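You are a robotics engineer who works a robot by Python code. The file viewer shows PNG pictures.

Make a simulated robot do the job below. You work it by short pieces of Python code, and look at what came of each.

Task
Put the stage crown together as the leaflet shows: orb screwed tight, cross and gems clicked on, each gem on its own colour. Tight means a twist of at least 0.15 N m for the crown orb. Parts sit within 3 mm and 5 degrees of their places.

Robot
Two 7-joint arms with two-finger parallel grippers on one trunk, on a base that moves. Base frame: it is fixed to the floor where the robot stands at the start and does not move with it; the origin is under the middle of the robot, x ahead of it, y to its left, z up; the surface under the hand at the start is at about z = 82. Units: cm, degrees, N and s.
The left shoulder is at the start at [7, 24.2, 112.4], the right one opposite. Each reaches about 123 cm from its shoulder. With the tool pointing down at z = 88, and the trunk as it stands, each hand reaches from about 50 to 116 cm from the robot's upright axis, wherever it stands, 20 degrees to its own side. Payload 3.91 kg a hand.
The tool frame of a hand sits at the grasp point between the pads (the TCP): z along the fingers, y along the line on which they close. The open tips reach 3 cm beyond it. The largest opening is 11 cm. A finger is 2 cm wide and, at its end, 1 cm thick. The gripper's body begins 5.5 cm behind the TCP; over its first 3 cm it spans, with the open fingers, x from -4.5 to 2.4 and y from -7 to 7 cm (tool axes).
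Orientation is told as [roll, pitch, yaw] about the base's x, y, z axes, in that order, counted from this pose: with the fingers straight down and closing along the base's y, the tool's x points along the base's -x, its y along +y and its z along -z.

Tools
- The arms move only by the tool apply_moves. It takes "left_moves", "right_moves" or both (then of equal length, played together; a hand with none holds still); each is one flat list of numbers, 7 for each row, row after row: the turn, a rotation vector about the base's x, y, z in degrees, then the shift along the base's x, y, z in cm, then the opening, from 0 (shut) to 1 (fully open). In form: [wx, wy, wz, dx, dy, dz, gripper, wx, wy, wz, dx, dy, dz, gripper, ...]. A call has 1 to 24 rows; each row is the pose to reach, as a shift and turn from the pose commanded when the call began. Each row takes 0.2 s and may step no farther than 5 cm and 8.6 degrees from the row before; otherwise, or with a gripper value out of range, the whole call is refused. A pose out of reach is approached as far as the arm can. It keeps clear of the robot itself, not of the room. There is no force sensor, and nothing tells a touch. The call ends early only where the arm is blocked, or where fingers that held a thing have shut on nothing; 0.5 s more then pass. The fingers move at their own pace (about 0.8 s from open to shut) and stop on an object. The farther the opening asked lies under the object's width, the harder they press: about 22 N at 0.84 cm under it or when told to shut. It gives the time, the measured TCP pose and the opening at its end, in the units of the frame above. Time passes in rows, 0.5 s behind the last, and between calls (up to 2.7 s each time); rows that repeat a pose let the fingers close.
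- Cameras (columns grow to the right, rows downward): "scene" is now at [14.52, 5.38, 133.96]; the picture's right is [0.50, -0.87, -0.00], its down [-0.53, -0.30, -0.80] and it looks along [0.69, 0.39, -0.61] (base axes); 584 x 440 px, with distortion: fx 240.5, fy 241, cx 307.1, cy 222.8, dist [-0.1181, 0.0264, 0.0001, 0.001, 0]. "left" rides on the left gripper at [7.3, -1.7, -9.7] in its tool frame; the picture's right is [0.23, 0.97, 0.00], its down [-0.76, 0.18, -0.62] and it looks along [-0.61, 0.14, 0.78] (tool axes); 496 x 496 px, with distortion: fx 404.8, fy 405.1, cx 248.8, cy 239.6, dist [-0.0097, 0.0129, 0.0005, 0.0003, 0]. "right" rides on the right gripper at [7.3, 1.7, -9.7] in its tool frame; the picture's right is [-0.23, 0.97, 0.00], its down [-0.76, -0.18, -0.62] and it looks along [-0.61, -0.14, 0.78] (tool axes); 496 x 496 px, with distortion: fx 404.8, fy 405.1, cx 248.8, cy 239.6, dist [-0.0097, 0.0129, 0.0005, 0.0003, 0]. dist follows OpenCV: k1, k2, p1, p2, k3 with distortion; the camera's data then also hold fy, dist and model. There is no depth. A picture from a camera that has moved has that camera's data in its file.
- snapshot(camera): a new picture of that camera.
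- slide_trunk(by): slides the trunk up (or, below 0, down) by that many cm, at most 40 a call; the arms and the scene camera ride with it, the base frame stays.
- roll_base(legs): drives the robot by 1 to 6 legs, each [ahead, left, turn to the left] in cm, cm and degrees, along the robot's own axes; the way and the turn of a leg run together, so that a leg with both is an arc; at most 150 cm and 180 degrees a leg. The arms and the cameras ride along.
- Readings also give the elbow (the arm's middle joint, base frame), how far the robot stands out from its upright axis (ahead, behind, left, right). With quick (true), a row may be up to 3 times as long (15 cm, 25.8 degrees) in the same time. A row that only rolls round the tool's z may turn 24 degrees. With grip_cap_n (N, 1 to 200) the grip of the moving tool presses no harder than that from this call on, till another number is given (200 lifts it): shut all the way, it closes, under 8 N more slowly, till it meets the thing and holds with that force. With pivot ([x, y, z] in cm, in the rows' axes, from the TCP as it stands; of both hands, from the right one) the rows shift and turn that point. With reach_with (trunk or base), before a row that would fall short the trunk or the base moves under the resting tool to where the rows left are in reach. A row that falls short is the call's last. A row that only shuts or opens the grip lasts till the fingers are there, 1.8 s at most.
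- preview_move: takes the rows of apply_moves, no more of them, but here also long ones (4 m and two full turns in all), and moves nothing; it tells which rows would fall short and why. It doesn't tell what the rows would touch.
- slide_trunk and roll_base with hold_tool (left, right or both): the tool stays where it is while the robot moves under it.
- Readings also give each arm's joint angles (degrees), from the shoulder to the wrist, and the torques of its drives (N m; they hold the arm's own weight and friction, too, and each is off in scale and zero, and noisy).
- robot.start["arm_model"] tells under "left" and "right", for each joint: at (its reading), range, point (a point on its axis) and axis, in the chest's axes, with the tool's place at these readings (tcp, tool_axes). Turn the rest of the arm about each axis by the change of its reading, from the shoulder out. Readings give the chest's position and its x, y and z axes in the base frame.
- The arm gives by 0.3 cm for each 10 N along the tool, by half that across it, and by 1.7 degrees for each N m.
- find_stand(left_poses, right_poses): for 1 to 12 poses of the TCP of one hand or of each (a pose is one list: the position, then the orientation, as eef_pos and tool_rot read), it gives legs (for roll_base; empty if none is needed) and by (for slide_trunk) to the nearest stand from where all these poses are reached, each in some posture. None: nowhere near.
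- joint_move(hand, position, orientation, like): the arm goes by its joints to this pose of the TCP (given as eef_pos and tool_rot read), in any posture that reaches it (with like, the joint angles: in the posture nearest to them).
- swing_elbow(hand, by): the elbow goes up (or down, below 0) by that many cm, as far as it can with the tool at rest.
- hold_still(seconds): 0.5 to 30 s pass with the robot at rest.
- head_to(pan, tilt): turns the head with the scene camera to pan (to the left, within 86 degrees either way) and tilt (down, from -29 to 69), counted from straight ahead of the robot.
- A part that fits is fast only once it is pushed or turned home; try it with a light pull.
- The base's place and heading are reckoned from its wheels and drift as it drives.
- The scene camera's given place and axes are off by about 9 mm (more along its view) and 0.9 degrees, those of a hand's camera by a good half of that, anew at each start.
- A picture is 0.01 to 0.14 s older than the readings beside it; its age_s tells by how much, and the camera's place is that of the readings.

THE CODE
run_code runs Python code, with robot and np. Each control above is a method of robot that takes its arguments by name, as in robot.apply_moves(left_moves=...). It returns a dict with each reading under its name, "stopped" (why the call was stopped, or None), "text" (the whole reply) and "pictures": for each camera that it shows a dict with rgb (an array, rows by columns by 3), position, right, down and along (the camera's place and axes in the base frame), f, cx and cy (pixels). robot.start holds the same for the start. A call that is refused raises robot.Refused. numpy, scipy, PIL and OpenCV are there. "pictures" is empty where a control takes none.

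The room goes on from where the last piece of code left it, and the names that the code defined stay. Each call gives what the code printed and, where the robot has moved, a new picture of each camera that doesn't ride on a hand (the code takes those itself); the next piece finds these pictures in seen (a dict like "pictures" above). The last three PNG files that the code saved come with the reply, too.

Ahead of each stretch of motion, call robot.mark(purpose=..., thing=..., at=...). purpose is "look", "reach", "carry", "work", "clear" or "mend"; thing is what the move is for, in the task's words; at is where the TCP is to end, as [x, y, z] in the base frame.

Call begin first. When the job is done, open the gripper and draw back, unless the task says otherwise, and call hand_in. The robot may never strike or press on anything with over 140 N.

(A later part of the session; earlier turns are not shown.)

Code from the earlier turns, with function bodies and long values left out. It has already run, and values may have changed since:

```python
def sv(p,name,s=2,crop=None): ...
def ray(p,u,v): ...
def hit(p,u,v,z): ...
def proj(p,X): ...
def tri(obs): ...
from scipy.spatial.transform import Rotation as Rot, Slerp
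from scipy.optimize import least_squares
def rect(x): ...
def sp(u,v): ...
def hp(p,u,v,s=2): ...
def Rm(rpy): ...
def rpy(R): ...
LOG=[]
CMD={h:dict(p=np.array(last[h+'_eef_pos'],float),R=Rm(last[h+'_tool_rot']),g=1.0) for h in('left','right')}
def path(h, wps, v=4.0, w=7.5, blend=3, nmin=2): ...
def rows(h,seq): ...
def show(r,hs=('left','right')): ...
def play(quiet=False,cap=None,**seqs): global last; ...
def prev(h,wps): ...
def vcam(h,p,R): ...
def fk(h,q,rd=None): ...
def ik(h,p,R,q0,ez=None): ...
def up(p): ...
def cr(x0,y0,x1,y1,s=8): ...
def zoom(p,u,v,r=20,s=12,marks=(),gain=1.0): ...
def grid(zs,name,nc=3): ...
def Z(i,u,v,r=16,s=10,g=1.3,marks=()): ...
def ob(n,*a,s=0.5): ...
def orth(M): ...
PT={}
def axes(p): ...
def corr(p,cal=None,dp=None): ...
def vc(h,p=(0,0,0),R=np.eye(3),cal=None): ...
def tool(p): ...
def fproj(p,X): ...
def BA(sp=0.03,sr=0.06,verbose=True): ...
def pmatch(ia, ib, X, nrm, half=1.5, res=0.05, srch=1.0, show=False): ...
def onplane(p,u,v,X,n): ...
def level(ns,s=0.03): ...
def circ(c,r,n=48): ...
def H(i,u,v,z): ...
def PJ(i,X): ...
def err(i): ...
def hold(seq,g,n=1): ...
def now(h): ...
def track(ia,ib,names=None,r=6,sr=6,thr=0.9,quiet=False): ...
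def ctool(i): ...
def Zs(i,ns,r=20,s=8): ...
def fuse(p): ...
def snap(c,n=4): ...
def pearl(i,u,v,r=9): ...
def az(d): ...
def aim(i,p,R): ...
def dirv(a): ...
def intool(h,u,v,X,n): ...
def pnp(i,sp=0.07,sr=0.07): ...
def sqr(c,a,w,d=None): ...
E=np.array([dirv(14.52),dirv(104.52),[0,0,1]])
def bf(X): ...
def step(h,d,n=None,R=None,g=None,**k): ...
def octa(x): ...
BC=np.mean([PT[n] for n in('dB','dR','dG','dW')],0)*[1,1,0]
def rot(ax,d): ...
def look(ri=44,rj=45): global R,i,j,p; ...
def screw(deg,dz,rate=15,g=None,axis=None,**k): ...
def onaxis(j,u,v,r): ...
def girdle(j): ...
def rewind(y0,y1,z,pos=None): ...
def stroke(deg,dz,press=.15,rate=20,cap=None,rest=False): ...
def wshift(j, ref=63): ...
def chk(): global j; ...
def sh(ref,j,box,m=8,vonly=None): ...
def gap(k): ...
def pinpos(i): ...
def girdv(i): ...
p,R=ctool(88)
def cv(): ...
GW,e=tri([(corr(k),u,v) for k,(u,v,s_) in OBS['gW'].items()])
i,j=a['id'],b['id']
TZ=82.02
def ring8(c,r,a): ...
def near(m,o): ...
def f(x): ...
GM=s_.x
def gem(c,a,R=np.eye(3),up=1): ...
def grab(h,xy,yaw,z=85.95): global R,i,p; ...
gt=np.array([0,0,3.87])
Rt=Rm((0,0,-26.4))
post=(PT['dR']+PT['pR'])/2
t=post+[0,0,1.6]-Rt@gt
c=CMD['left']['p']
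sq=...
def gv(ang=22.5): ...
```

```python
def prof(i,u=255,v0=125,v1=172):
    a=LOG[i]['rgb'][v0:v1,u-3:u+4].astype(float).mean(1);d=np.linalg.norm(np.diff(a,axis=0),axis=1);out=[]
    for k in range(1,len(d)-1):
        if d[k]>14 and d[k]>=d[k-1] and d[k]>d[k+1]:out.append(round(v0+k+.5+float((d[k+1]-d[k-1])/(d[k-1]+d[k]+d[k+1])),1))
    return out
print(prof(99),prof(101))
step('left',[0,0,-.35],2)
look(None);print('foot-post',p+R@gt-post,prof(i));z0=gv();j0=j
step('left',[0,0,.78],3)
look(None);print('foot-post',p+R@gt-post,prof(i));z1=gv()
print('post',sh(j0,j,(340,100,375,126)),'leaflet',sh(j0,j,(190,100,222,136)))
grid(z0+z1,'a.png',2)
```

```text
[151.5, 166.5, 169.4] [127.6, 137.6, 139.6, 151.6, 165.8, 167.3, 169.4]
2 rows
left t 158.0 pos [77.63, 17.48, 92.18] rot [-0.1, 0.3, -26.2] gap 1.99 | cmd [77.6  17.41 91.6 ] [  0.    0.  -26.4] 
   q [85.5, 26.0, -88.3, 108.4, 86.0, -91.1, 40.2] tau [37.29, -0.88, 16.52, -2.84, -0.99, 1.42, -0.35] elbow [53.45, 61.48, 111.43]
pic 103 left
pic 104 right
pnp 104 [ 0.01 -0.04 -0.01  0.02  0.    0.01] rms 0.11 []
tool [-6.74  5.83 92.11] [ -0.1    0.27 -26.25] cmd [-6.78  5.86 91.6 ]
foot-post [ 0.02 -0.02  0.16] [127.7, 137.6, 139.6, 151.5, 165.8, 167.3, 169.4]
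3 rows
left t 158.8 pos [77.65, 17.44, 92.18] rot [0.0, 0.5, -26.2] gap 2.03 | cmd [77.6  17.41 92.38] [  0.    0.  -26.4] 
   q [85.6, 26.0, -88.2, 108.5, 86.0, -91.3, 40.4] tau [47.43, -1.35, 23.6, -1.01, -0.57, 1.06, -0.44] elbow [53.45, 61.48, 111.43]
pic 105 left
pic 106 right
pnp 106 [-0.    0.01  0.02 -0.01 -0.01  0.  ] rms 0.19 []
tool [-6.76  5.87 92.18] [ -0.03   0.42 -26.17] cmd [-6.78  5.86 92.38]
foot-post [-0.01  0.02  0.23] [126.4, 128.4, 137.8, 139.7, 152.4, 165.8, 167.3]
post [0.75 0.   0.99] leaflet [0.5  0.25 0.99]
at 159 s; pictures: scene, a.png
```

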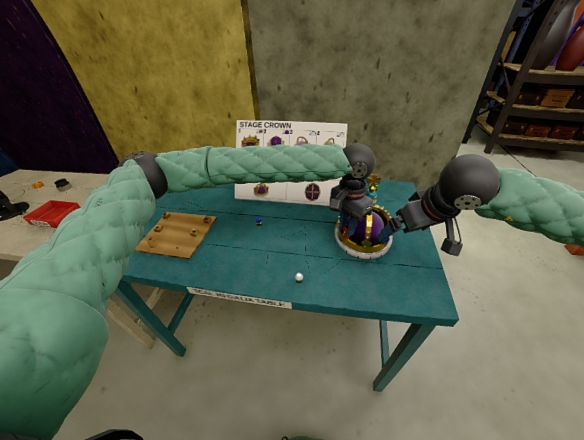

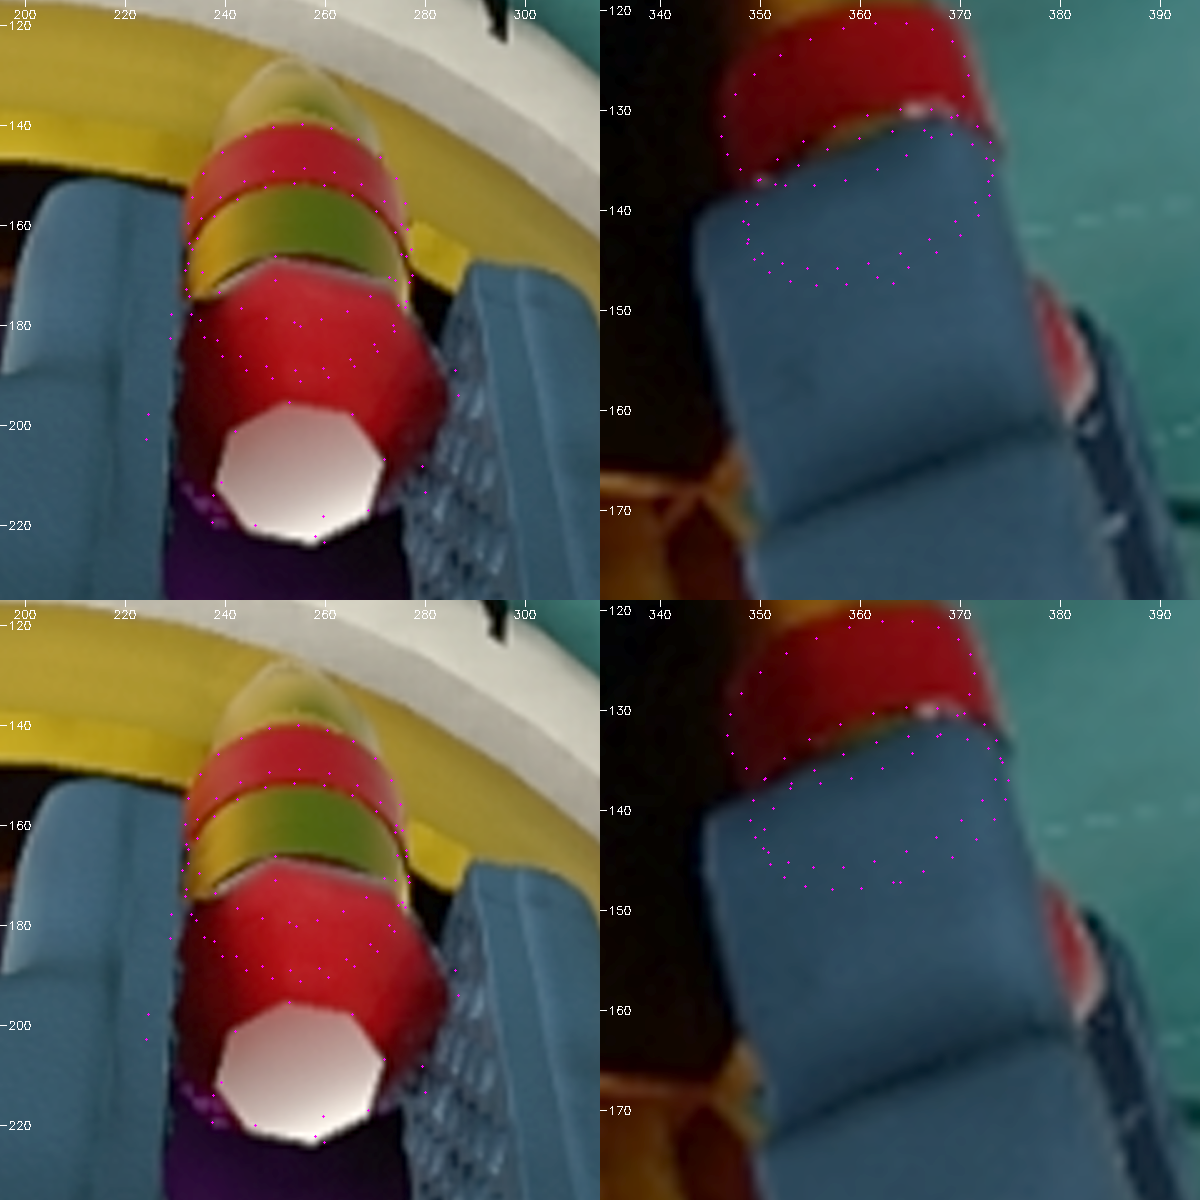

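```python
step('left',[0,0,.17],1)
look(None);print('foot-post',p+R@gt-post,prof(i));z1=gv()
print('post',sh(j0,j,(340,100,375,126)),'blue',sh(j0,j,(190,100,222,136)),'finger',sh(j0,j,(345,160,395,200)))
grid(z1,'a.png',2)
```

```text
1 rows
left t 160.0 pos [77.71, 17.34, 92.57] rot [-0.1, -0.1, -26.2] gap 2.03 | cmd [77.6  17.41 92.55] [  0.    0.  -26.4] 
   q [85.7, 26.2, -87.9, 108.7, 85.9, -91.1, 40.3] tau [44.18, -0.1, 21.61, -1.18, -0.47, 0.01, -0.58] elbow [53.56, 61.71, 111.41]
pic 107 left
pic 108 right
pnp 108 [ 0.05  0.    0.01 -0.01  0.    0.01] rms 0.31 []
tool [-6.72  5.83 92.48] [ -0.1   -0.1  -26.24] cmd [-6.78  5.86 92.55]
foot-post [ 0.07 -0.03  0.53] [132.7, 134.6, 145.2, 151.7, 165.8, 167.3, 169.4]
post [-0.25  0.38  0.99] blue [-0.75  0.5   0.99] finger [-0.25  1.    0.82]
at 160 s; pictures: scene, a.png
```

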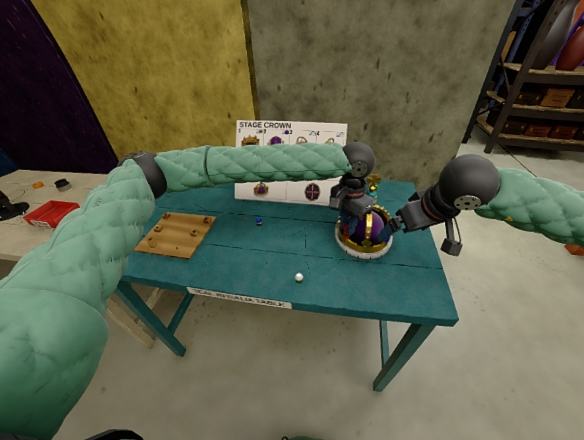

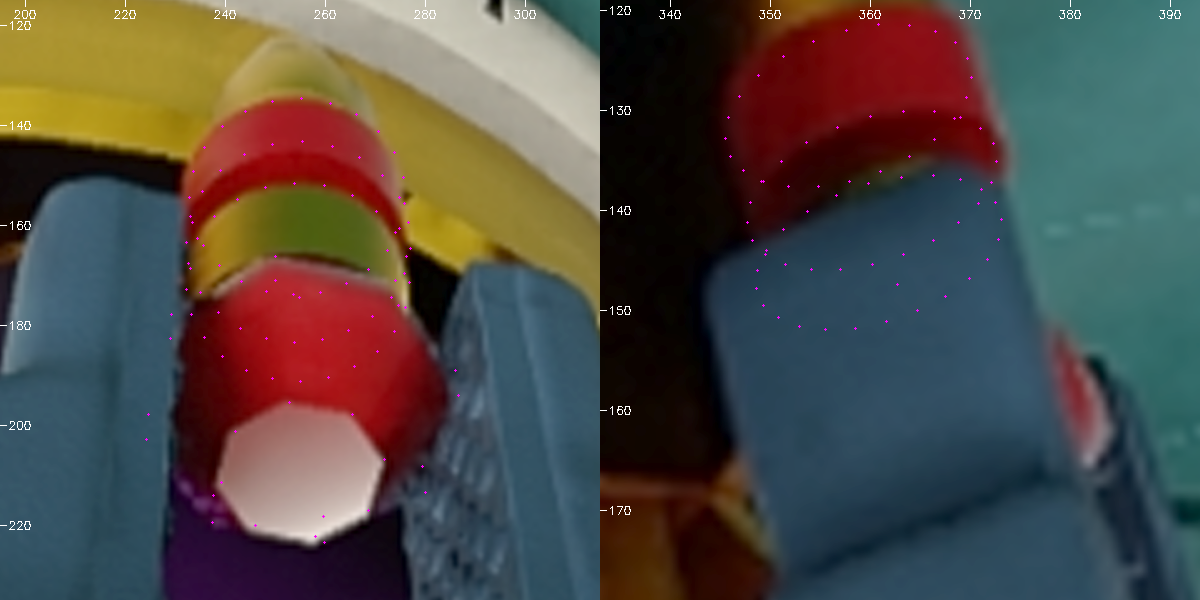

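```python
c=CMD['left']['p']*[1,1,0];Rc=CMD['left']['R']
robot.mark(purpose='mend',thing='red gem',at=list(c+[0,0,92.1]))
play(left=[(c+[0,0,z],Rc,0) for z in(92.95,93.3,93.3,92.9,92.5,92.15,91.85,91.65)])
look(None);print('foot-post',p+R@gt-post,prof(i));z0=gv()
robot.mark(purpose='work',thing='red gem',at=list(c+[0,0,92.1]))
step('left',[0,0,.66],3)
look(None);print('foot-post',p+R@gt-post,prof(i));z1=gv()
grid(z0+z1,'a.png',2)
```

```text
8 rows
left t 161.8 pos [77.62, 17.38, 92.19] rot [-0.1, -0.2, -26.2] gap 2.04 | cmd [77.6  17.41 91.65] [  0.    0.  -26.4] 
   q [85.2, 26.2, -87.9, 108.6, 85.5, -91.0, 40.1] tau [37.53, 2.89, 15.7, -2.05, -0.82, -0.27, -0.24] elbow [53.4, 61.63, 110.63]
pic 109 left
pic 110 right
pnp 110 [ 0.04 -0.05 -0.05  0.03 -0.    0.01] rms 0.40 [('gG', array([-1.2,  0.3]))]
tool [-6.76  5.78 92.09] [ -0.15  -0.19 -26.24] cmd [-6.78  5.86 91.65]
foot-post [ 0.04 -0.09  0.14] [127.3, 134.4, 136.5, 139.5, 151.6, 165.8, 167.3, 169.4]
3 rows
left t 162.8 pos [77.65, 17.42, 92.19] rot [-0.2, -0.1, -26.2] gap 2.01 | cmd [77.6  17.41 92.31] [  0.    0.  -26.4] 
   q [85.2, 26.2, -87.8, 108.6, 85.6, -91.1, 40.2] tau [49.33, 0.74, 23.96, -1.66, -0.68, 0.3, -0.31] elbow [53.4, 61.63, 110.63]
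pic 111 left
pic 112 right
pnp 112 [ 0.   -0.09 -0.03  0.04 -0.01 -0.  ] rms 0.21 []
tool [-6.72  5.82 92.09] [ -0.22  -0.1  -26.24] cmd [-6.78  5.86 92.31]
foot-post [ 0.07 -0.05  0.14] [127.3, 136.5, 139.5, 151.6, 165.8, 167.3, 169.4]
at 163 s; pictures: scene, a.png
```

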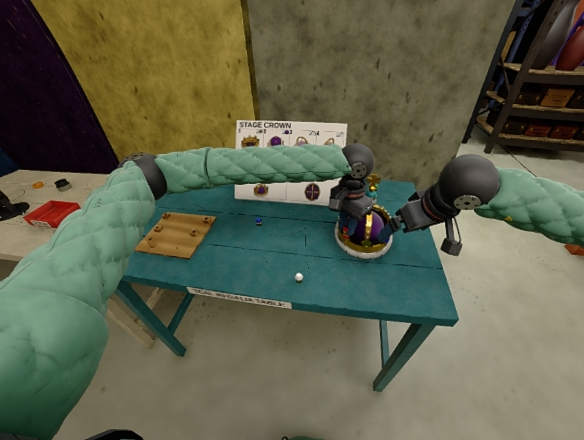

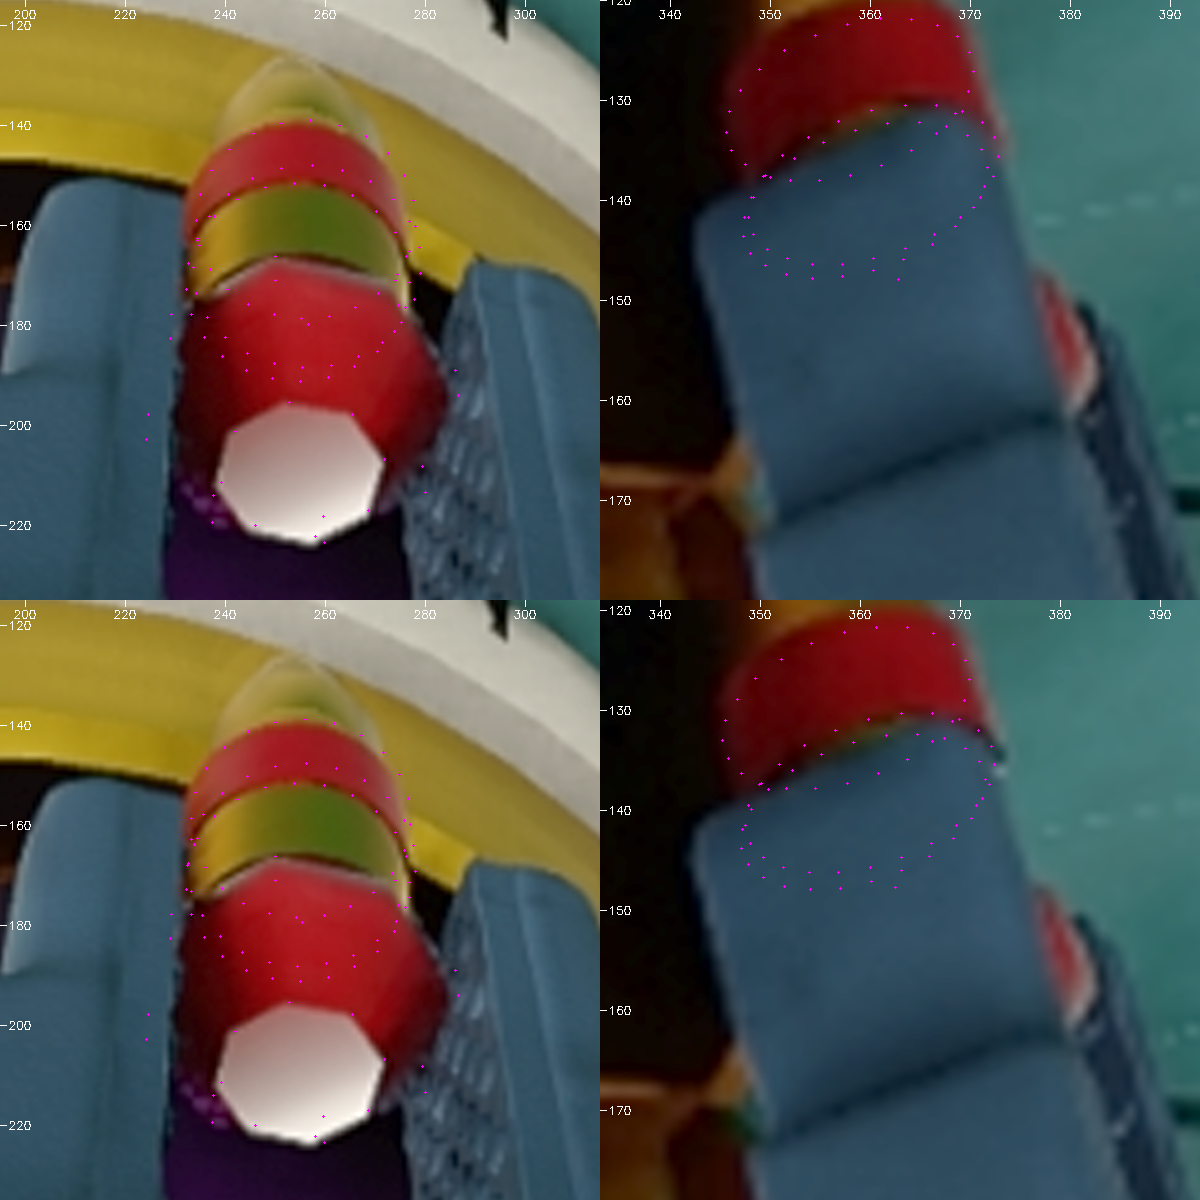

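```python
c=CMD['left']['p']*[1,1,0]+[0,0,92.17];Rc=CMD['left']['R']
robot.mark(purpose='clear',thing='red gem',at=list(c+[0,0,3]))
play(left=[(c,Rc,0.4)],quiet=True)
g=GW*[1,1,0]+[0,0,89]
robot.mark(purpose='reach',thing='white gem',at=list(g-[0,0,3]))
sq=path('left',[(c+[0,0,3.2],None,None),(g+[0,0,4],Rm((0,0,-68)),None),(g+[0,0,1],None,None),(g,None,None)],v=[2,4,2.5,1],w=8)
play(left=sq)
a=snap('left');b=snap('right');i,j=a['id'],b['id'];print(ctool(i)[0],rpy(ctool(i)[1]));sv(b,'r.png');grid([Z(i,255,150,45,9,1.0)],'a.png',1)
```

```text
12 rows
left t 166.9 pos [61.0, 25.2, 88.85] rot [-0.1, 0.1, -67.6] gap 4.41 | cmd [61.01 25.35 89.  ] [  0.   0. -68.] 
   q [83.6, 41.9, -90.9, 131.3, 82.6, -89.2, 5.9] tau [38.72, 1.12, 18.13, -0.01, -0.07, -0.12, -0.42] elbow [42.6, 71.71, 109.58]
pic 113 left
pic 114 right
[61.01 25.17 88.84] [ -0.13   0.02 -67.72]
at 167 s; pictures: scene, r.png, a.png
```

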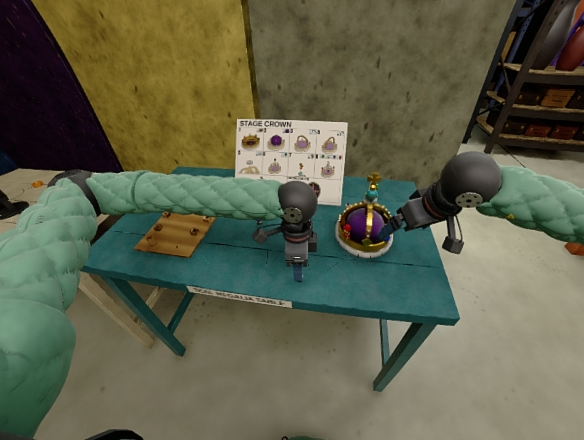

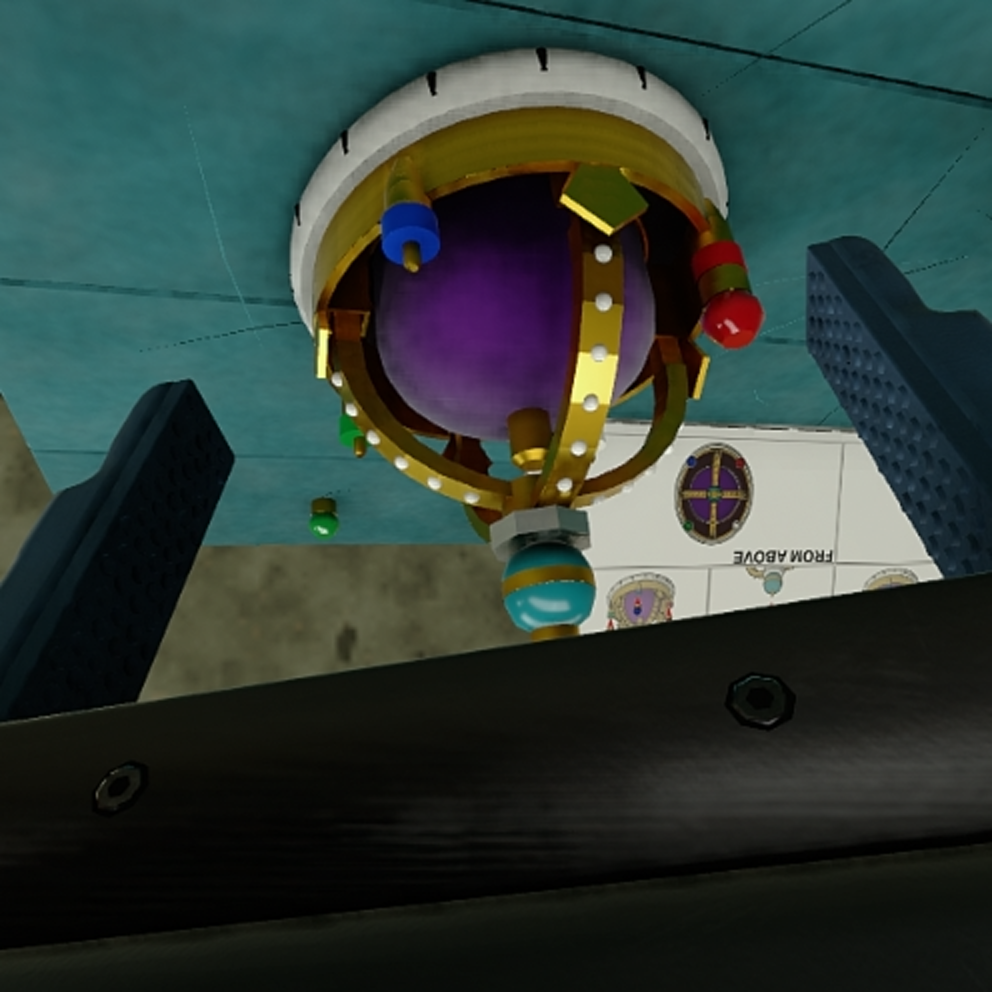

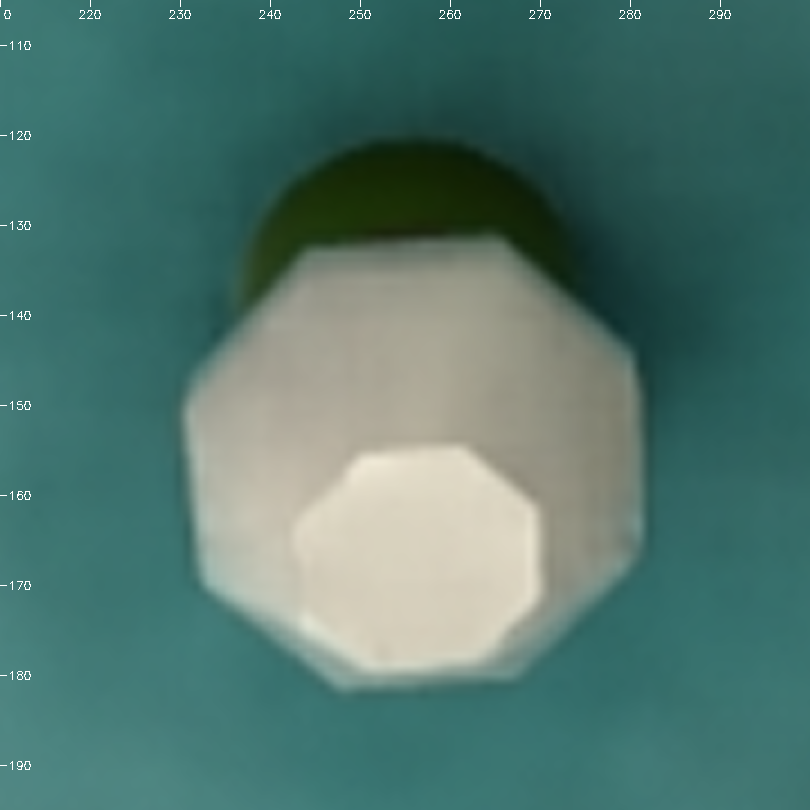

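```python
def fitgem(i,lo,hi,top,edge,org,x0,sc=9):
    lo=np.array(lo)/sc+org;hi=np.array(hi)/sc+org;top=np.array(top)/sc+org;edge=edge/sc+org[1];best=None
    def f(x):
        c=lambda z:[x[0],x[1],TZ+z]
        return np.r_[near(PJ(i,ring8(c(GM[3]),GM[5],x[2])),lo),near(PJ(i,ring8(c(GM[4]),GM[5],x[2])),hi),PJ(i,c(GM[6]))-top,PJ(i,circ(c(0),.9,200))[:,1].min()-edge]
    X=H(i,*top,TZ+GM[6])
    s=min([least_squares(f,[X[0],X[1],a]) for a in(0,15,30)],key=lambda s:s.cost);print(s.x,np.sqrt(np.mean(s.fun**2)))
    y=s.x[2]+22.5;y=y+45*np.round((x0-y)/45);return s.x[:2],y
xy,yw=fitgem(113,[(303,247),(503,233),(636,350),(188,383)],[(202,587),(338,691),(516,681),(643,555)],(417,559),137,np.array([210,105]),-85);print(xy,yw)
grab('left',xy+[0,.05],yw)
gt=R.T@(np.r_[xy,TZ]-p);print(gt,prof(i))
grid([Z(i,255,190,45,9,1.0,fproj(vc('left'),gem([0,0,3.87],22.5,up=-1)))],'a.png',1)
```

```text
[61.05 25.26 16.74] 0.28128092411731576
[61.05 25.26] -95.76124725277973
9 rows
left t 169.3 pos [61.09, 25.35, 86.04] rot [-0.2, 0.1, -95.9] gap 2.03 | cmd [61.05 25.31 85.95] [  0.     0.   -95.76] 
   q [82.4, 41.8, -93.7, 130.6, 79.6, -87.1, -22.4] tau [36.94, 3.05, 18.4, 1.11, 0.05, -0.26, -0.45] elbow [42.4, 72.02, 108.98]
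pic 115 left
[61.1  25.34 86.01] [ -0.16   0.06 -95.93]
[-0.09 -0.03  3.99] [149.7, 165.3]
at 169 s; pictures: scene, a.png
```

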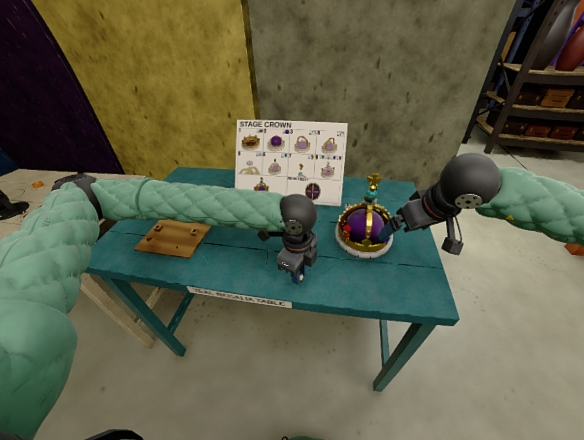

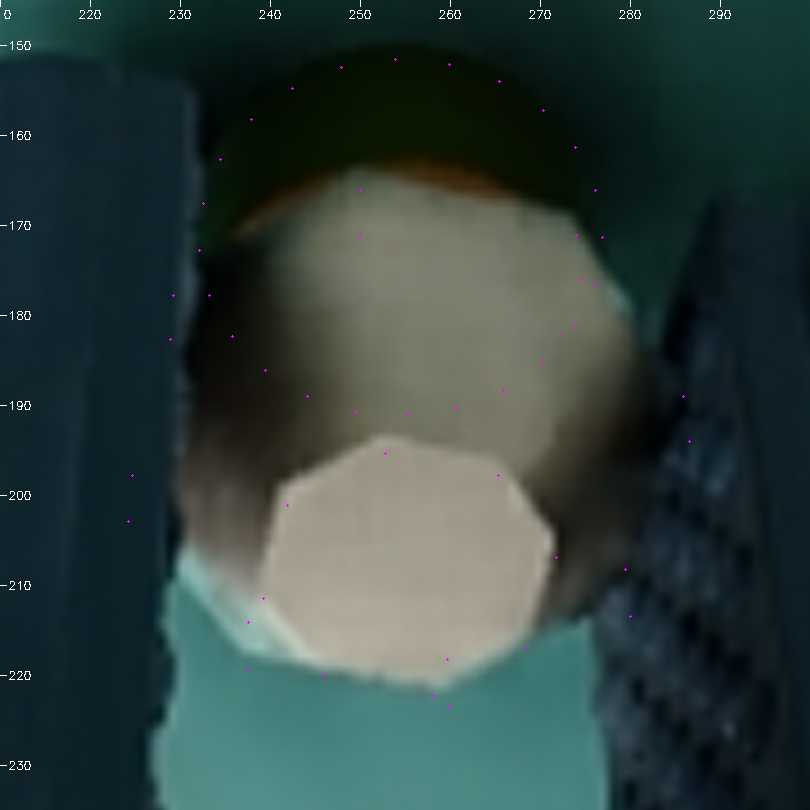

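```python
gt=np.array([0,0,4.01]);Rt=Rm((0,0,-124.7));post=PT['dW'].copy();print(post)
t=post+[0,0,1.7]-Rt@gt;c=CMD['left']['p']
robot.mark(purpose='carry',thing='white gem',at=list(t-[0,0,1.6]))
sq=path('left',[(c+[0,0,4],None,None),((78,32,96),Rm((0,0,-118)),None),(t+[.4,.6,3.5],Rt,None),(t+[0,0,1],None,None),(t,None,None)],v=[2.5,4.3,4,2,.8])
play(left=sq)
look(None,114);print('foot-post',p+R@gt-post,prof(i,v0=115));sv(LOG[i],'l.png')
grid(gv(),'a.png',2)
```

```text
[90.74 20.8  88.09]
16 rows
left t 172.7 pos [90.74, 20.77, 93.83] rot [-0.1, 0.2, -124.9] gap 2.03 | cmd [90.74 20.8  93.8 ] [   0.     0.  -124.7] 
   q [88.9, 21.2, -89.4, 89.4, 88.4, -90.0, -72.5] tau [49.44, 1.17, 20.97, -0.16, -0.22, 0.08, -0.33] elbow [56.39, 58.03, 113.35]
pic 116 left
pic 117 right
Traceback (most recent call last):
  File "code53", line 9, in look
    track(rj,j,quiet=True);pnp(j);p,R=ctool(i);print('tool',bf(p),rpy(R),'cmd',bf(CMD['left']['p']))
                           ~~~^^^
  File "code28", line 6, in pnp
    s=least_squares(lambda d:np.r_[((fproj(corr(i,dp=d),X)-o[:,:2])/o[:,2:]).ravel(),d/([sp]*3+[sr]*3)],np.zeros(6),loss='soft_l1',f_scale=2.5);DP[i]=s.x
  File "code28", line 6, in <lambda>
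    s=least_squares(lambda d:np.r_[((fproj(corr(i,dp=d),X)-o[:,:2])/o[:,2:]).ravel(),d/([sp]*3+[sr]*3)],np.zeros(6),loss='soft_l1',f_scale=2.5);DP[i]=s.x
                                     ~~~~~^^^^^^^^^^^^^^^^
  File "code13", line 34, in fproj
    X=X-p['position'];z=X@p['along'];x=X@p['right']/z;y=X@p['down']/z;k=p['dist'];r2=x*x+y*y;d=1+k[0]*r2+k[1]*r2*r2
      ~^~~~~~~~~~~~~~
ValueError: operands could not be broadcast together with shapes (0,) (3,)
at 173 s; pictures: scene
```

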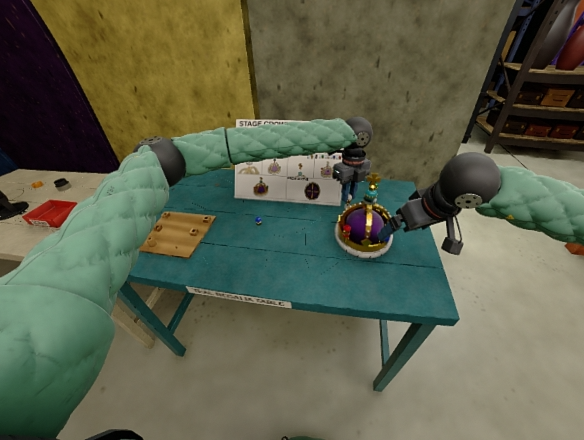

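```python
look(None);print('foot-post',p+R@gt-post,prof(i,v0=115));sv(LOG[i],'l.png')
grid(gv(),'a.png',2)
```

```text
pic 118 left
pic 119 right
pnp 119 [ 0.02 -0.11 -0.01  0.06 -0.08  0.02] rms 0.32 []
tool [ 6.79  5.83 93.88] [  -0.08    0.17 -124.93] cmd [ 6.79  5.86 93.8 ]
foot-post [ 0.01 -0.01  1.78] [119.9, 129.6, 143.7, 149.8, 164.9]
at 173 s; pictures: l.png, a.png
```

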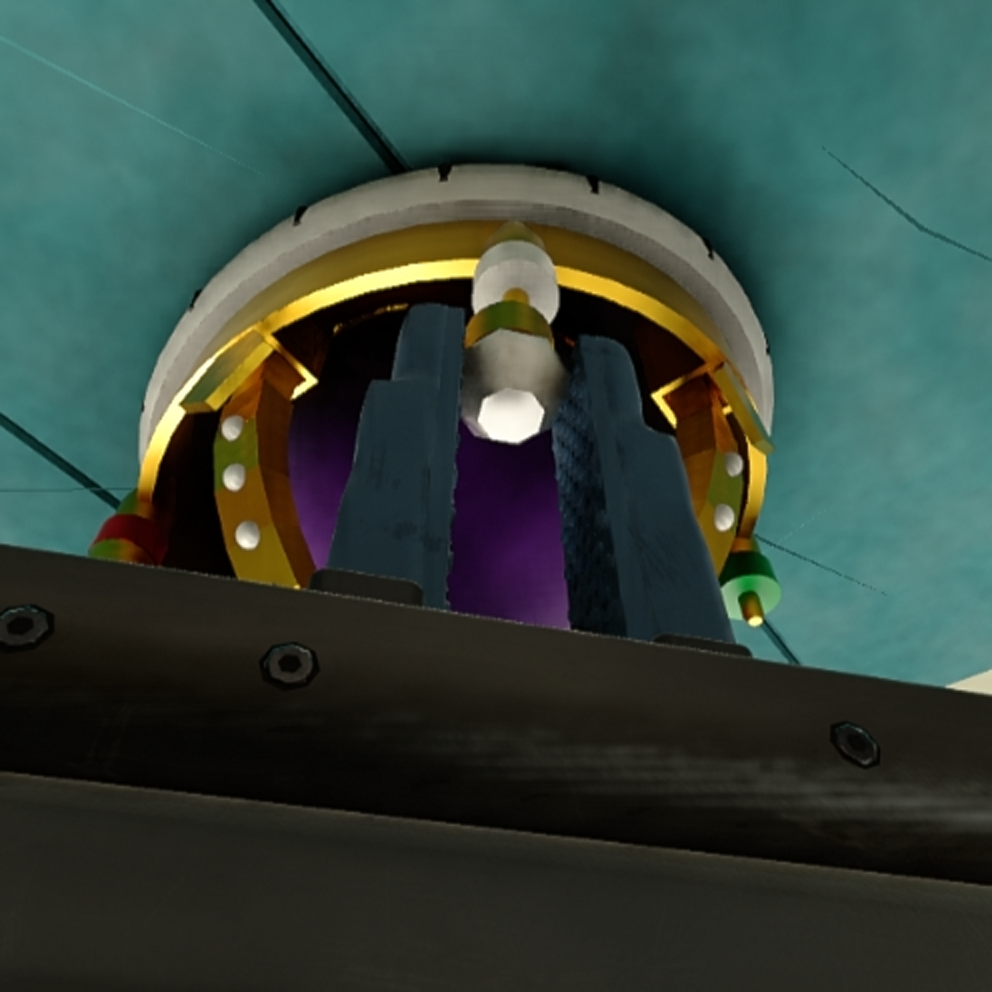

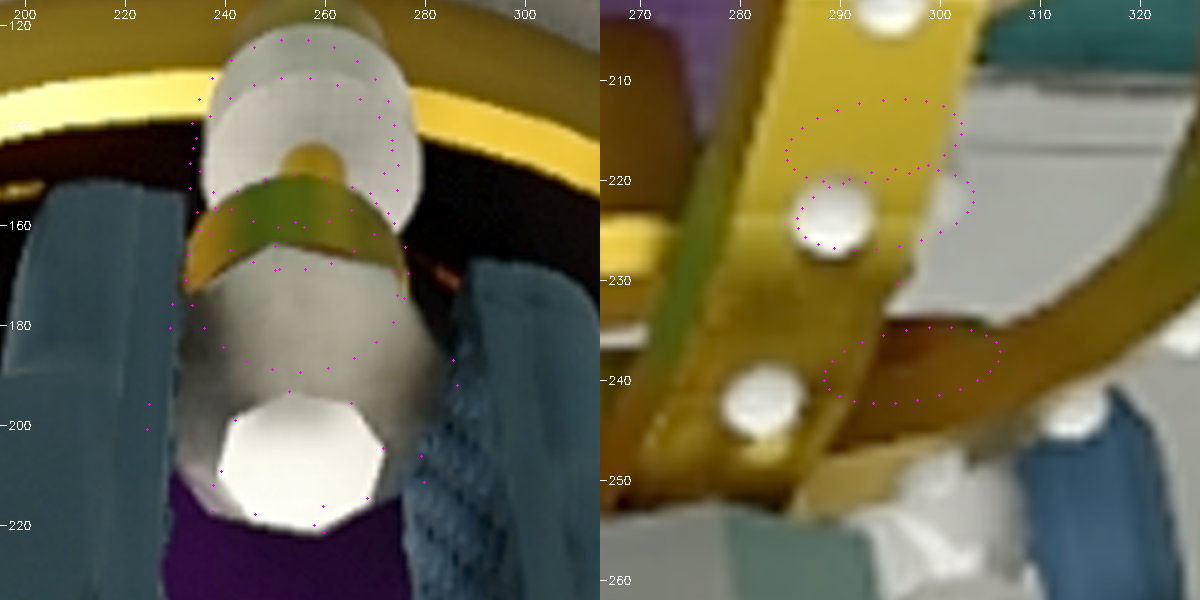

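```python
for z in(88.09,88.2):print(H(i,257.6,149.9,z)-post)
print(PJ(i,PT['pG']),PJ(i,PT['dG']))
track(45,j)
grid([Z(i,376,298,20,12,1.3,PJ(i,[PT['pG'],PT['dG']])),Z(i,63,268,24,10,1.3,PJ(i,np.r_[circ(PT['dR'],.97,24),circ(PT['dR']-[0,0,.9],.97,24)]))],'a.png',2)
```

```text
[ 0.16 -0.05  0.  ]
[0.18 0.01 0.11]
[375.43 309.34] [371.71 298.19]
[('dB', [-0.2, -0.1]), ('lf4', [-0.5, 0.1]), ('gG', [-0.1, -0.1]), ('e1', [-0.0, 0.1]), ('e2', [-0.2, 0.3]), ('e4', [-0.1, 0.1]), ('_L2', [0.5, 0.2]), ('_L3', [0.2, 0.0]), ('_L4', [0.1, 0.1]), ('_L7', [0.1, -0.1])]
at 173 s; pictures: a.png
```

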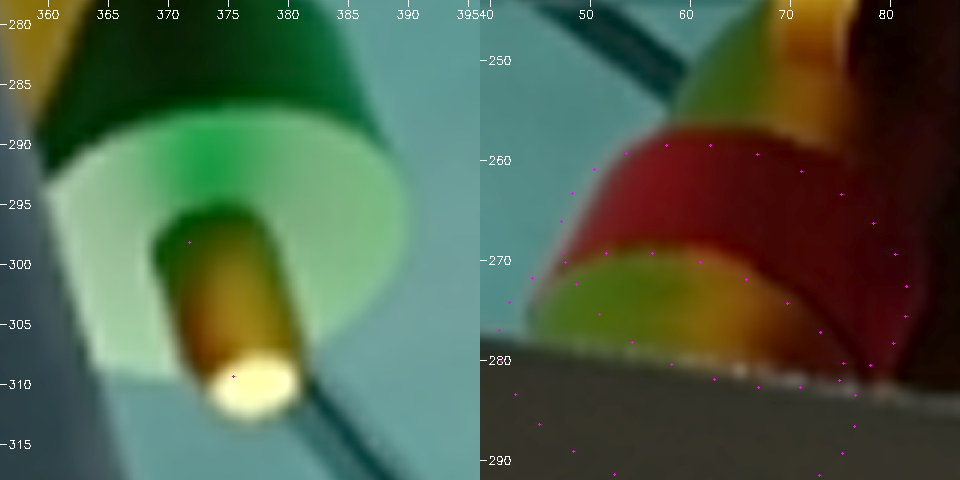

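```python
def gv(ang=22.5,cam=None):
    G=gem(gt,ang,up=-1)@R.T+p;D=np.r_[circ(post,.98,24),circ(post-[0,0,.95],.98,24)]
    return [Z(i,255,175,60,5,1.3,PJ(i,np.r_[G,D]))]
c=CMD['left']['p']*[1,1,0]+[.13,-.02,0];Rc=CMD['left']['R']
robot.mark(purpose='work',thing='white gem',at=list(c+[0,0,92.2]))
play(left=[(c+[0,0,z],Rc,0) for z in(93.45,93.1,92.75,92.4,92.1)])
look(None);print('foot-post',p+R@gt-post,prof(i));grid(gv(),'a.png',1)
```

```text
5 rows
left t 174.0 pos [90.85, 20.87, 92.23] rot [0.1, 0.1, -124.7] gap 2.03 | cmd [90.87 20.78 92.1 ] [   0.     0.  -124.7] 
   q [87.9, 21.2, -89.7, 89.1, 87.4, -89.1, -72.6] tau [47.06, -1.24, 21.26, -0.93, 0.09, 0.08, -0.23] elbow [55.98, 57.58, 112.72]
pic 120 left
pic 121 right
pnp 121 [ 0.01 -0.11 -0.01  0.06 -0.07  0.02] rms 0.32 []
tool [ 6.95  5.84 92.16] [   0.04    0.07 -124.79] cmd [ 6.91  5.8  92.1 ]
foot-post [0.16 0.03 0.06] [135.7, 147.0, 149.6, 164.9]
at 174 s; pictures: scene, a.png
```

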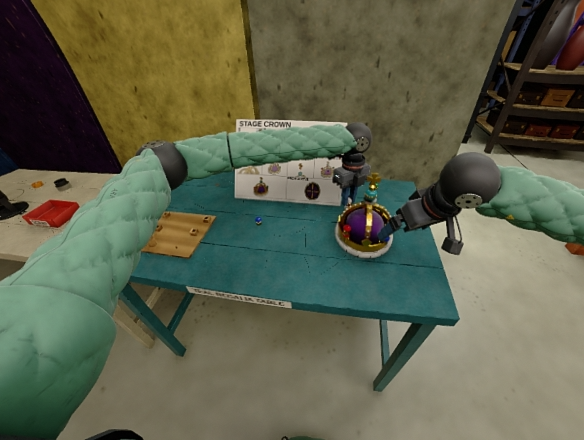

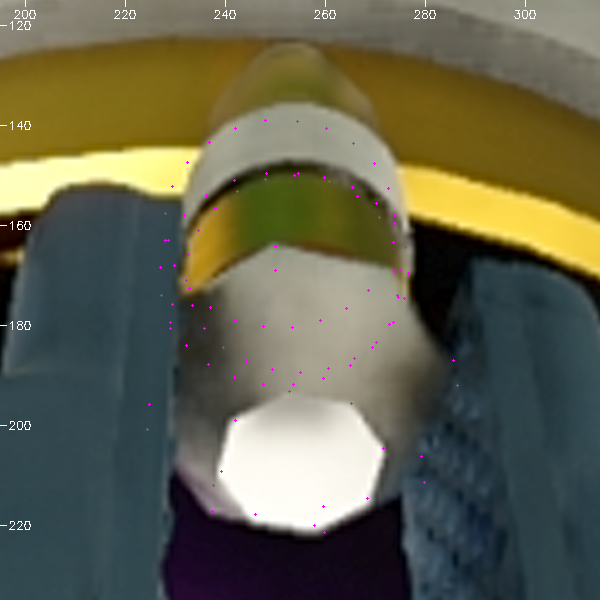

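```python
step('left',[0,0,-.48],2)
look(None);print('foot-post',p+R@gt-post,prof(i));grid(gv(),'a.png',1)
```

```text
2 rows
left t 174.6 pos [90.84, 20.87, 92.23] rot [0.2, 0.2, -124.7] gap 2.04 | cmd [90.87 20.78 91.62] [   0.     0.  -124.7] 
   q [87.8, 21.2, -89.7, 89.1, 87.3, -89.1, -72.6] tau [40.36, -3.05, 15.65, -0.36, 0.66, 0.08, -0.41] elbow [56.11, 57.68, 112.59]
pic 122 left
pic 123 right
pnp 123 [-0.01 -0.05 -0.03  0.03 -0.08  0.01] rms 0.33 []
tool [ 7.01  5.81 92.14] [   0.19    0.18 -124.7 ] cmd [ 6.91  5.8  91.62]
foot-post [0.25 0.01 0.05] [137.6, 148.8, 164.8]
at 175 s; pictures: scene, a.png
```

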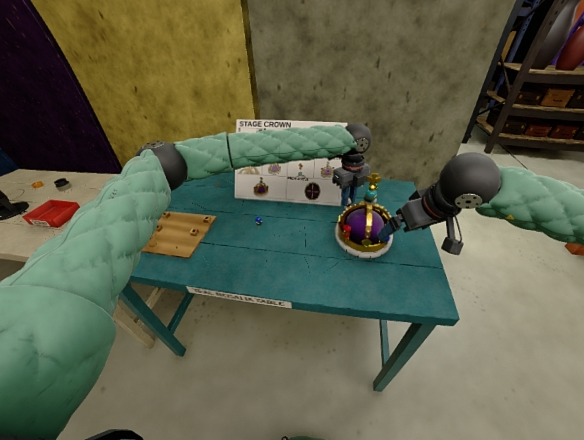

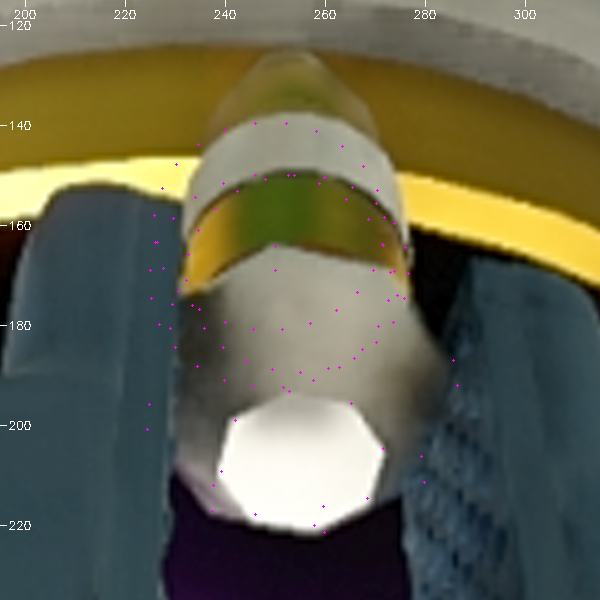

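```python
step('left',[0,0,.6],3)
look(None);print('foot-post',p+R@gt-post,prof(i));grid(gv(),'a.png',1)
```

```text
3 rows
left t 175.4 pos [90.85, 20.87, 92.23] rot [0.1, 0.1, -124.7] gap 2.04 | cmd [90.87 20.78 92.22] [   0.     0.  -124.7] 
   q [87.8, 21.2, -89.6, 89.1, 87.3, -89.2, -72.6] tau [47.88, -1.23, 20.14, -0.08, 0.65, 0.09, -0.27] elbow [56.11, 57.68, 112.59]
pic 124 left
pic 125 right
pnp 125 [ 0.1  -0.04 -0.05  0.01 -0.06  0.06] rms 0.38 []
tool [ 7.02  5.81 92.14] [   0.08    0.11 -124.7 ] cmd [ 6.91  5.8  92.22]
foot-post [0.24 0.01 0.05] [137.7, 148.8, 165.1]
at 175 s; pictures: scene, a.png
```

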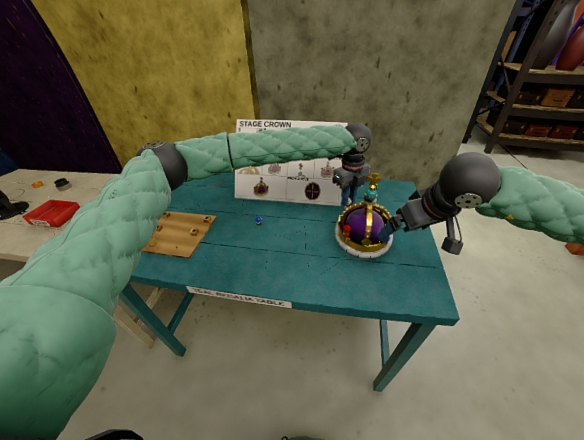

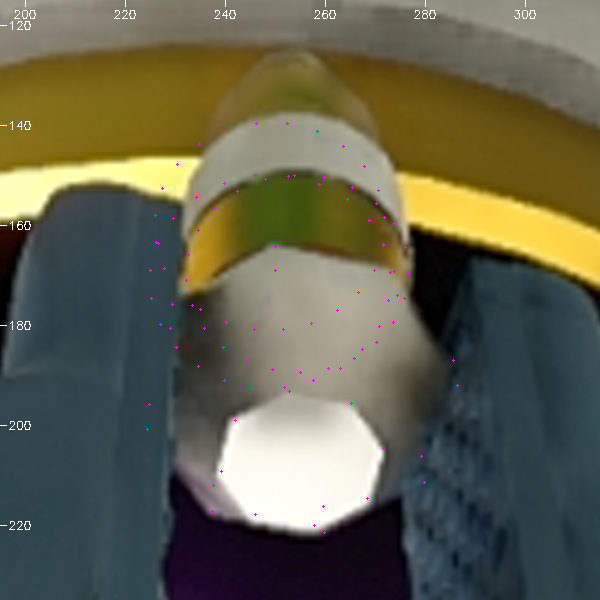

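```python
step('left',[0,0,.16],1)
look(None);print('foot-post',p+R@gt-post,prof(i));grid(gv(),'a.png',1)
```

```text
1 rows
left t 175.8 pos [90.85, 20.87, 92.23] rot [0.1, 0.2, -124.7] gap 2.04 | cmd [90.87 20.78 92.38] [   0.     0.  -124.7] 
   q [87.8, 21.2, -89.6, 89.2, 87.3, -89.2, -72.5] tau [50.59, -0.9, 22.52, 2.01, 1.05, -0.17, -0.37] elbow [56.07, 57.87, 112.31]
pic 126 left
pic 127 right
pnp 127 [ 0.1  -0.04 -0.03  0.01 -0.07  0.06] rms 0.38 []
tool [ 7.02  5.81 92.14] [   0.08    0.16 -124.69] cmd [ 6.91  5.8  92.38]
foot-post [0.24 0.02 0.05] [137.7, 148.8, 165.1]
at 176 s; pictures: scene, a.png
```

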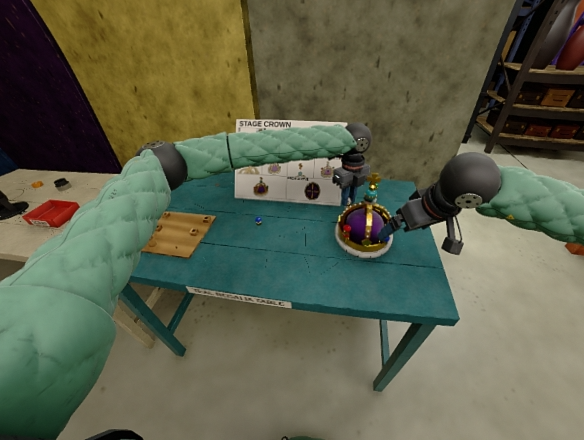

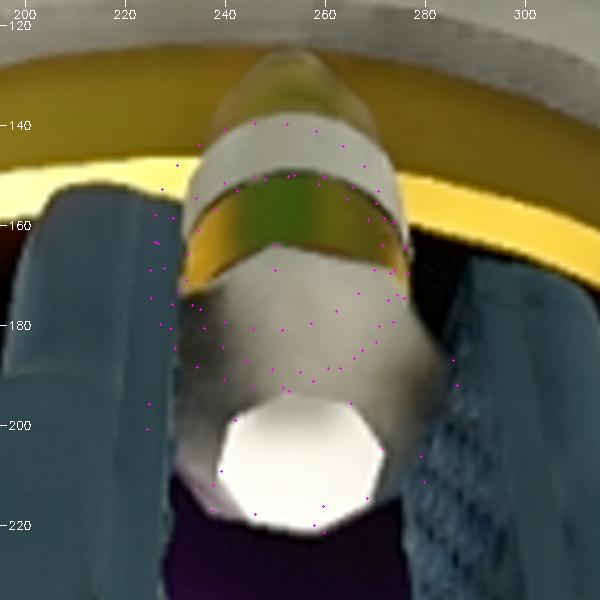

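```python
c=CMD['left']['p']*[1,1,0]+[0,0,92.22];Rc=CMD['left']['R']
robot.mark(purpose='clear',thing='white gem',at=list(c+[0,0,3]))
play(left=[(c,Rc,0.4)],quiet=True)
g=PT['gB']*[1,1,0]+[0,0,89];g2=PT['gG']*[1,1,0]+[0,0,89]
sl=path('left',[(c+[0,0,3.4],None,None),((88,31,97),Rm((0,0,-105)),None),(g+[0,0,4],Rm((0,0,-20)),None),(g+[0,0,1],None,None),(g,None,None)],v=[2,3,3,2,1],w=6)
sr=path('right',[((76,-6,102),Rm((0,-18,15)),None),((92,-8,101),Rm((0,0,-45)),None),((108,3,97),Rm((0,0,-105)),.6),(g2+[0,0,4],Rm((0,0,-140)),.42),(g2+[0,0,1],None,None),(g2,None,None)],v=[4,4,4,4,2.5,1],w=8.2)
print(len(sl),len(sr))
def body(h,p,R):
    sy=-1.7 if h=='left' else 1.7
    B=[[x,y,z] for x in np.linspace(-4.5,2.4,4) for y in np.linspace(-7,7,8) for z in(-5.5,-8.5,-12)]+[[x,y+sy*x/7.3,z] for x in(5.5,8,11.5) for y in(-2.2,0,2.2) for z in(-8,-11,-14)]+[[x,y,z] for x in(-1,1) for y in(-3.7,0,3.7) for z in(3,0,-3)]+[[4.5*np.cos(a),4.5*np.sin(a),z] for a in np.arange(0,6.3,.5) for z in(-14,-19)]
    return np.array(B)@R.T+p
def arch(ax,half,top): t=np.linspace(0,np.pi,25);return BC+np.outer(np.cos(t)*half,ax)+np.outer(87.5+np.sin(t)*(top-87.5),[0,0,1])
CR=np.r_[arch(E[0],9,95.3),arch(E[1],7.7,94.5),circ(BC+[0,0,97.8],1.7,12),circ(BC+[0,0,96],2,12),[BC+E[1]*y+[0,0,z] for y in(-1.8,0,1.8) for z in(102,104.6)],[PT[n]+[0,0,2.6] for n in('dR',)]]
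L0c=np.array([97.2,25.1,82]);upv=dirv(14.7)*np.sin(np.radians(30))+[0,0,np.cos(np.radians(30))]
LP=np.array([L0c+dirv(104.7)*b+upv*u for b in np.arange(0,42.1,1.5) for u in np.arange(0,30.5,1.5)]+[L0c+dirv(14.7)*a+[0,0,z] for a in np.arange(0,16,1.5) for z in np.arange(0,1.73*a,1.5)])
from scipy.spatial import cKDTree
def clear(h,sq):
    print(h,'crown',np.array([cKDTree(CR).query(body(h,s[0],s[1]))[0].min() for s in sq]).round(1),'\n leaflet',np.array([cKDTree(LP).query(body(h,s[0],s[1]))[0].min() for s in sq]).round(1))
    return min(cKDTree(np.r_[CR,LP]).query(body(h,s[0],s[1]))[0].min() for s in sq)
m1=clear('left',sl);m2=clear('right',sr)
prev('right',[s_ for s_ in sr[::2]]+[(g2-[0,0,3],sr[-1][1],.4)])
```

```text
25 28
left crown [ 2.4  2.4  3.3  5.1  7.   9.3 10.8 12.  12.8 13.6 14.4 15.3 16.1 16.6
 17.1 17.6 18.3 19.  19.8 20.7 21.1 21.1 20.7 20.5 20.5] 
 leaflet [ 8.3  8.8  9.2  9.   9.   9.1  9.3  9.4  9.7 10.  10.3 10.6 10.8 11.
 11.2 11.5 11.9 12.3 12.7 13.  13.  12.6 12.  11.8 11.7]
right crown [11.4 11.5 12.2 13.5 13.7 12.9 12.4 12.5 11.9 11.8 11.   9.2  8.4  8.9
  9.1 11.1 13.9 14.2 14.8 15.1 14.9 14.9 14.3 14.4 14.4 14.1 13.8 13.8] 
 leaflet [36.2 36.4 36.6 37.1 37.2 36.8 35.9 35.1 34.5 33.9 33.1 32.  30.4 27.
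 23.7 20.7 18.4 16.8 15.5 14.  12.9 12.2 10.1  8.1  7.1  6.8  6.9  6.9]
right hand would fall short: row 13, 14, 15 (row 13: joint 7 at its end (1 is at the shoulder); short by 2.4 cm and 172.0 degrees; another posture of the arm reaches the last pose; with reach_with the robot looks for a place from which the rows are in reach)
at 177 s; pictures: scene
```

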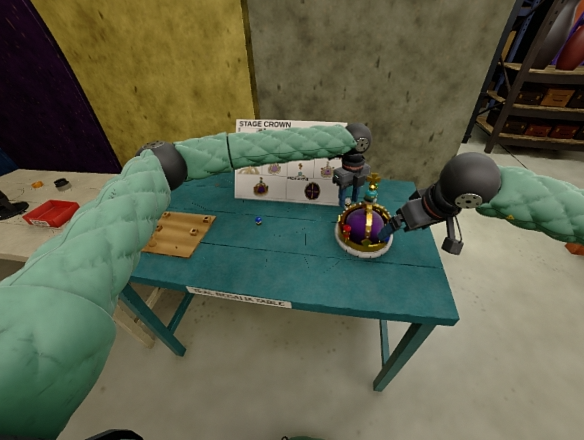

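```python
def rows(h,seq):
    c=CMD[h];o=[];pv=np.zeros(3)
    for p_,R_,g_ in seq:
        w=Rot.from_matrix(R_@c['R'].T).as_rotvec(degrees=True);n=np.linalg.norm(w)
        if n>1:
            w2=w*(n-360)/n
            if np.linalg.norm(w2-pv)<np.linalg.norm(w-pv):w=w2
        pv=w;o+=list(w)+list(p_-c['p'])+[g_]
    return [float(x) for x in o]
tx=robot.preview_move(right_moves=rows('right',sr[::2]+[(g2-[0,0,3],sr[-1][1],.4)]))['text'];print(tx)
if 'every row' in tx:
    robot.mark(purpose='reach',thing='green gem and blue gem',at=list(g2-[0,0,3]))
    play(left=sl,right=sr)
    a=snap('left');b=snap('right');i,j=a['id'],b['id'];print(ctool(i)[0],rpy(ctool(i)[1]),ctool(j)[0],rpy(ctool(j)[1]));sv(b,'r.png');grid([Z(i,255,150,45,9,1.5)],'a.png',1);grid([Z(j,245,150,45,9,1.5)],'b.png',1)
```

```text
every row is in reach
28 rows
left t 184.7 pos [76.72, 47.83, 88.9] rot [0.1, 0.2, -20.2] gap 4.42 | cmd [76.79 47.89 89.  ] [  0.   0. -20.] 
   q [85.7, 51.3, -90.6, 107.1, 85.7, -86.9, 19.9] tau [39.3, 2.91, 21.68, 0.08, 0.08, -0.1, -0.26] elbow [35.15, 76.69, 111.69]
right t 184.7 pos [114.53, 14.94, 89.1] rot [0.1, -0.3, -140.0] gap 4.85 | cmd [114.68  15.    89.  ] [   0.    0. -140.] 
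   q [80.0, 21.4, -74.6, 55.6, -104.6, 93.9, 8.3] tau [59.72, 2.31, 15.98, 6.53, -0.24, -0.47, -0.83] elbow [77.46, -20.08, 106.66]
pic 128 left
pic 129 right
[76.72 47.89 88.88] [  0.06   0.16 -20.26] [114.53  14.95  89.15] [   0.1    -0.28 -139.98]
at 185 s; pictures: scene, r.png, a.png, b.png
```

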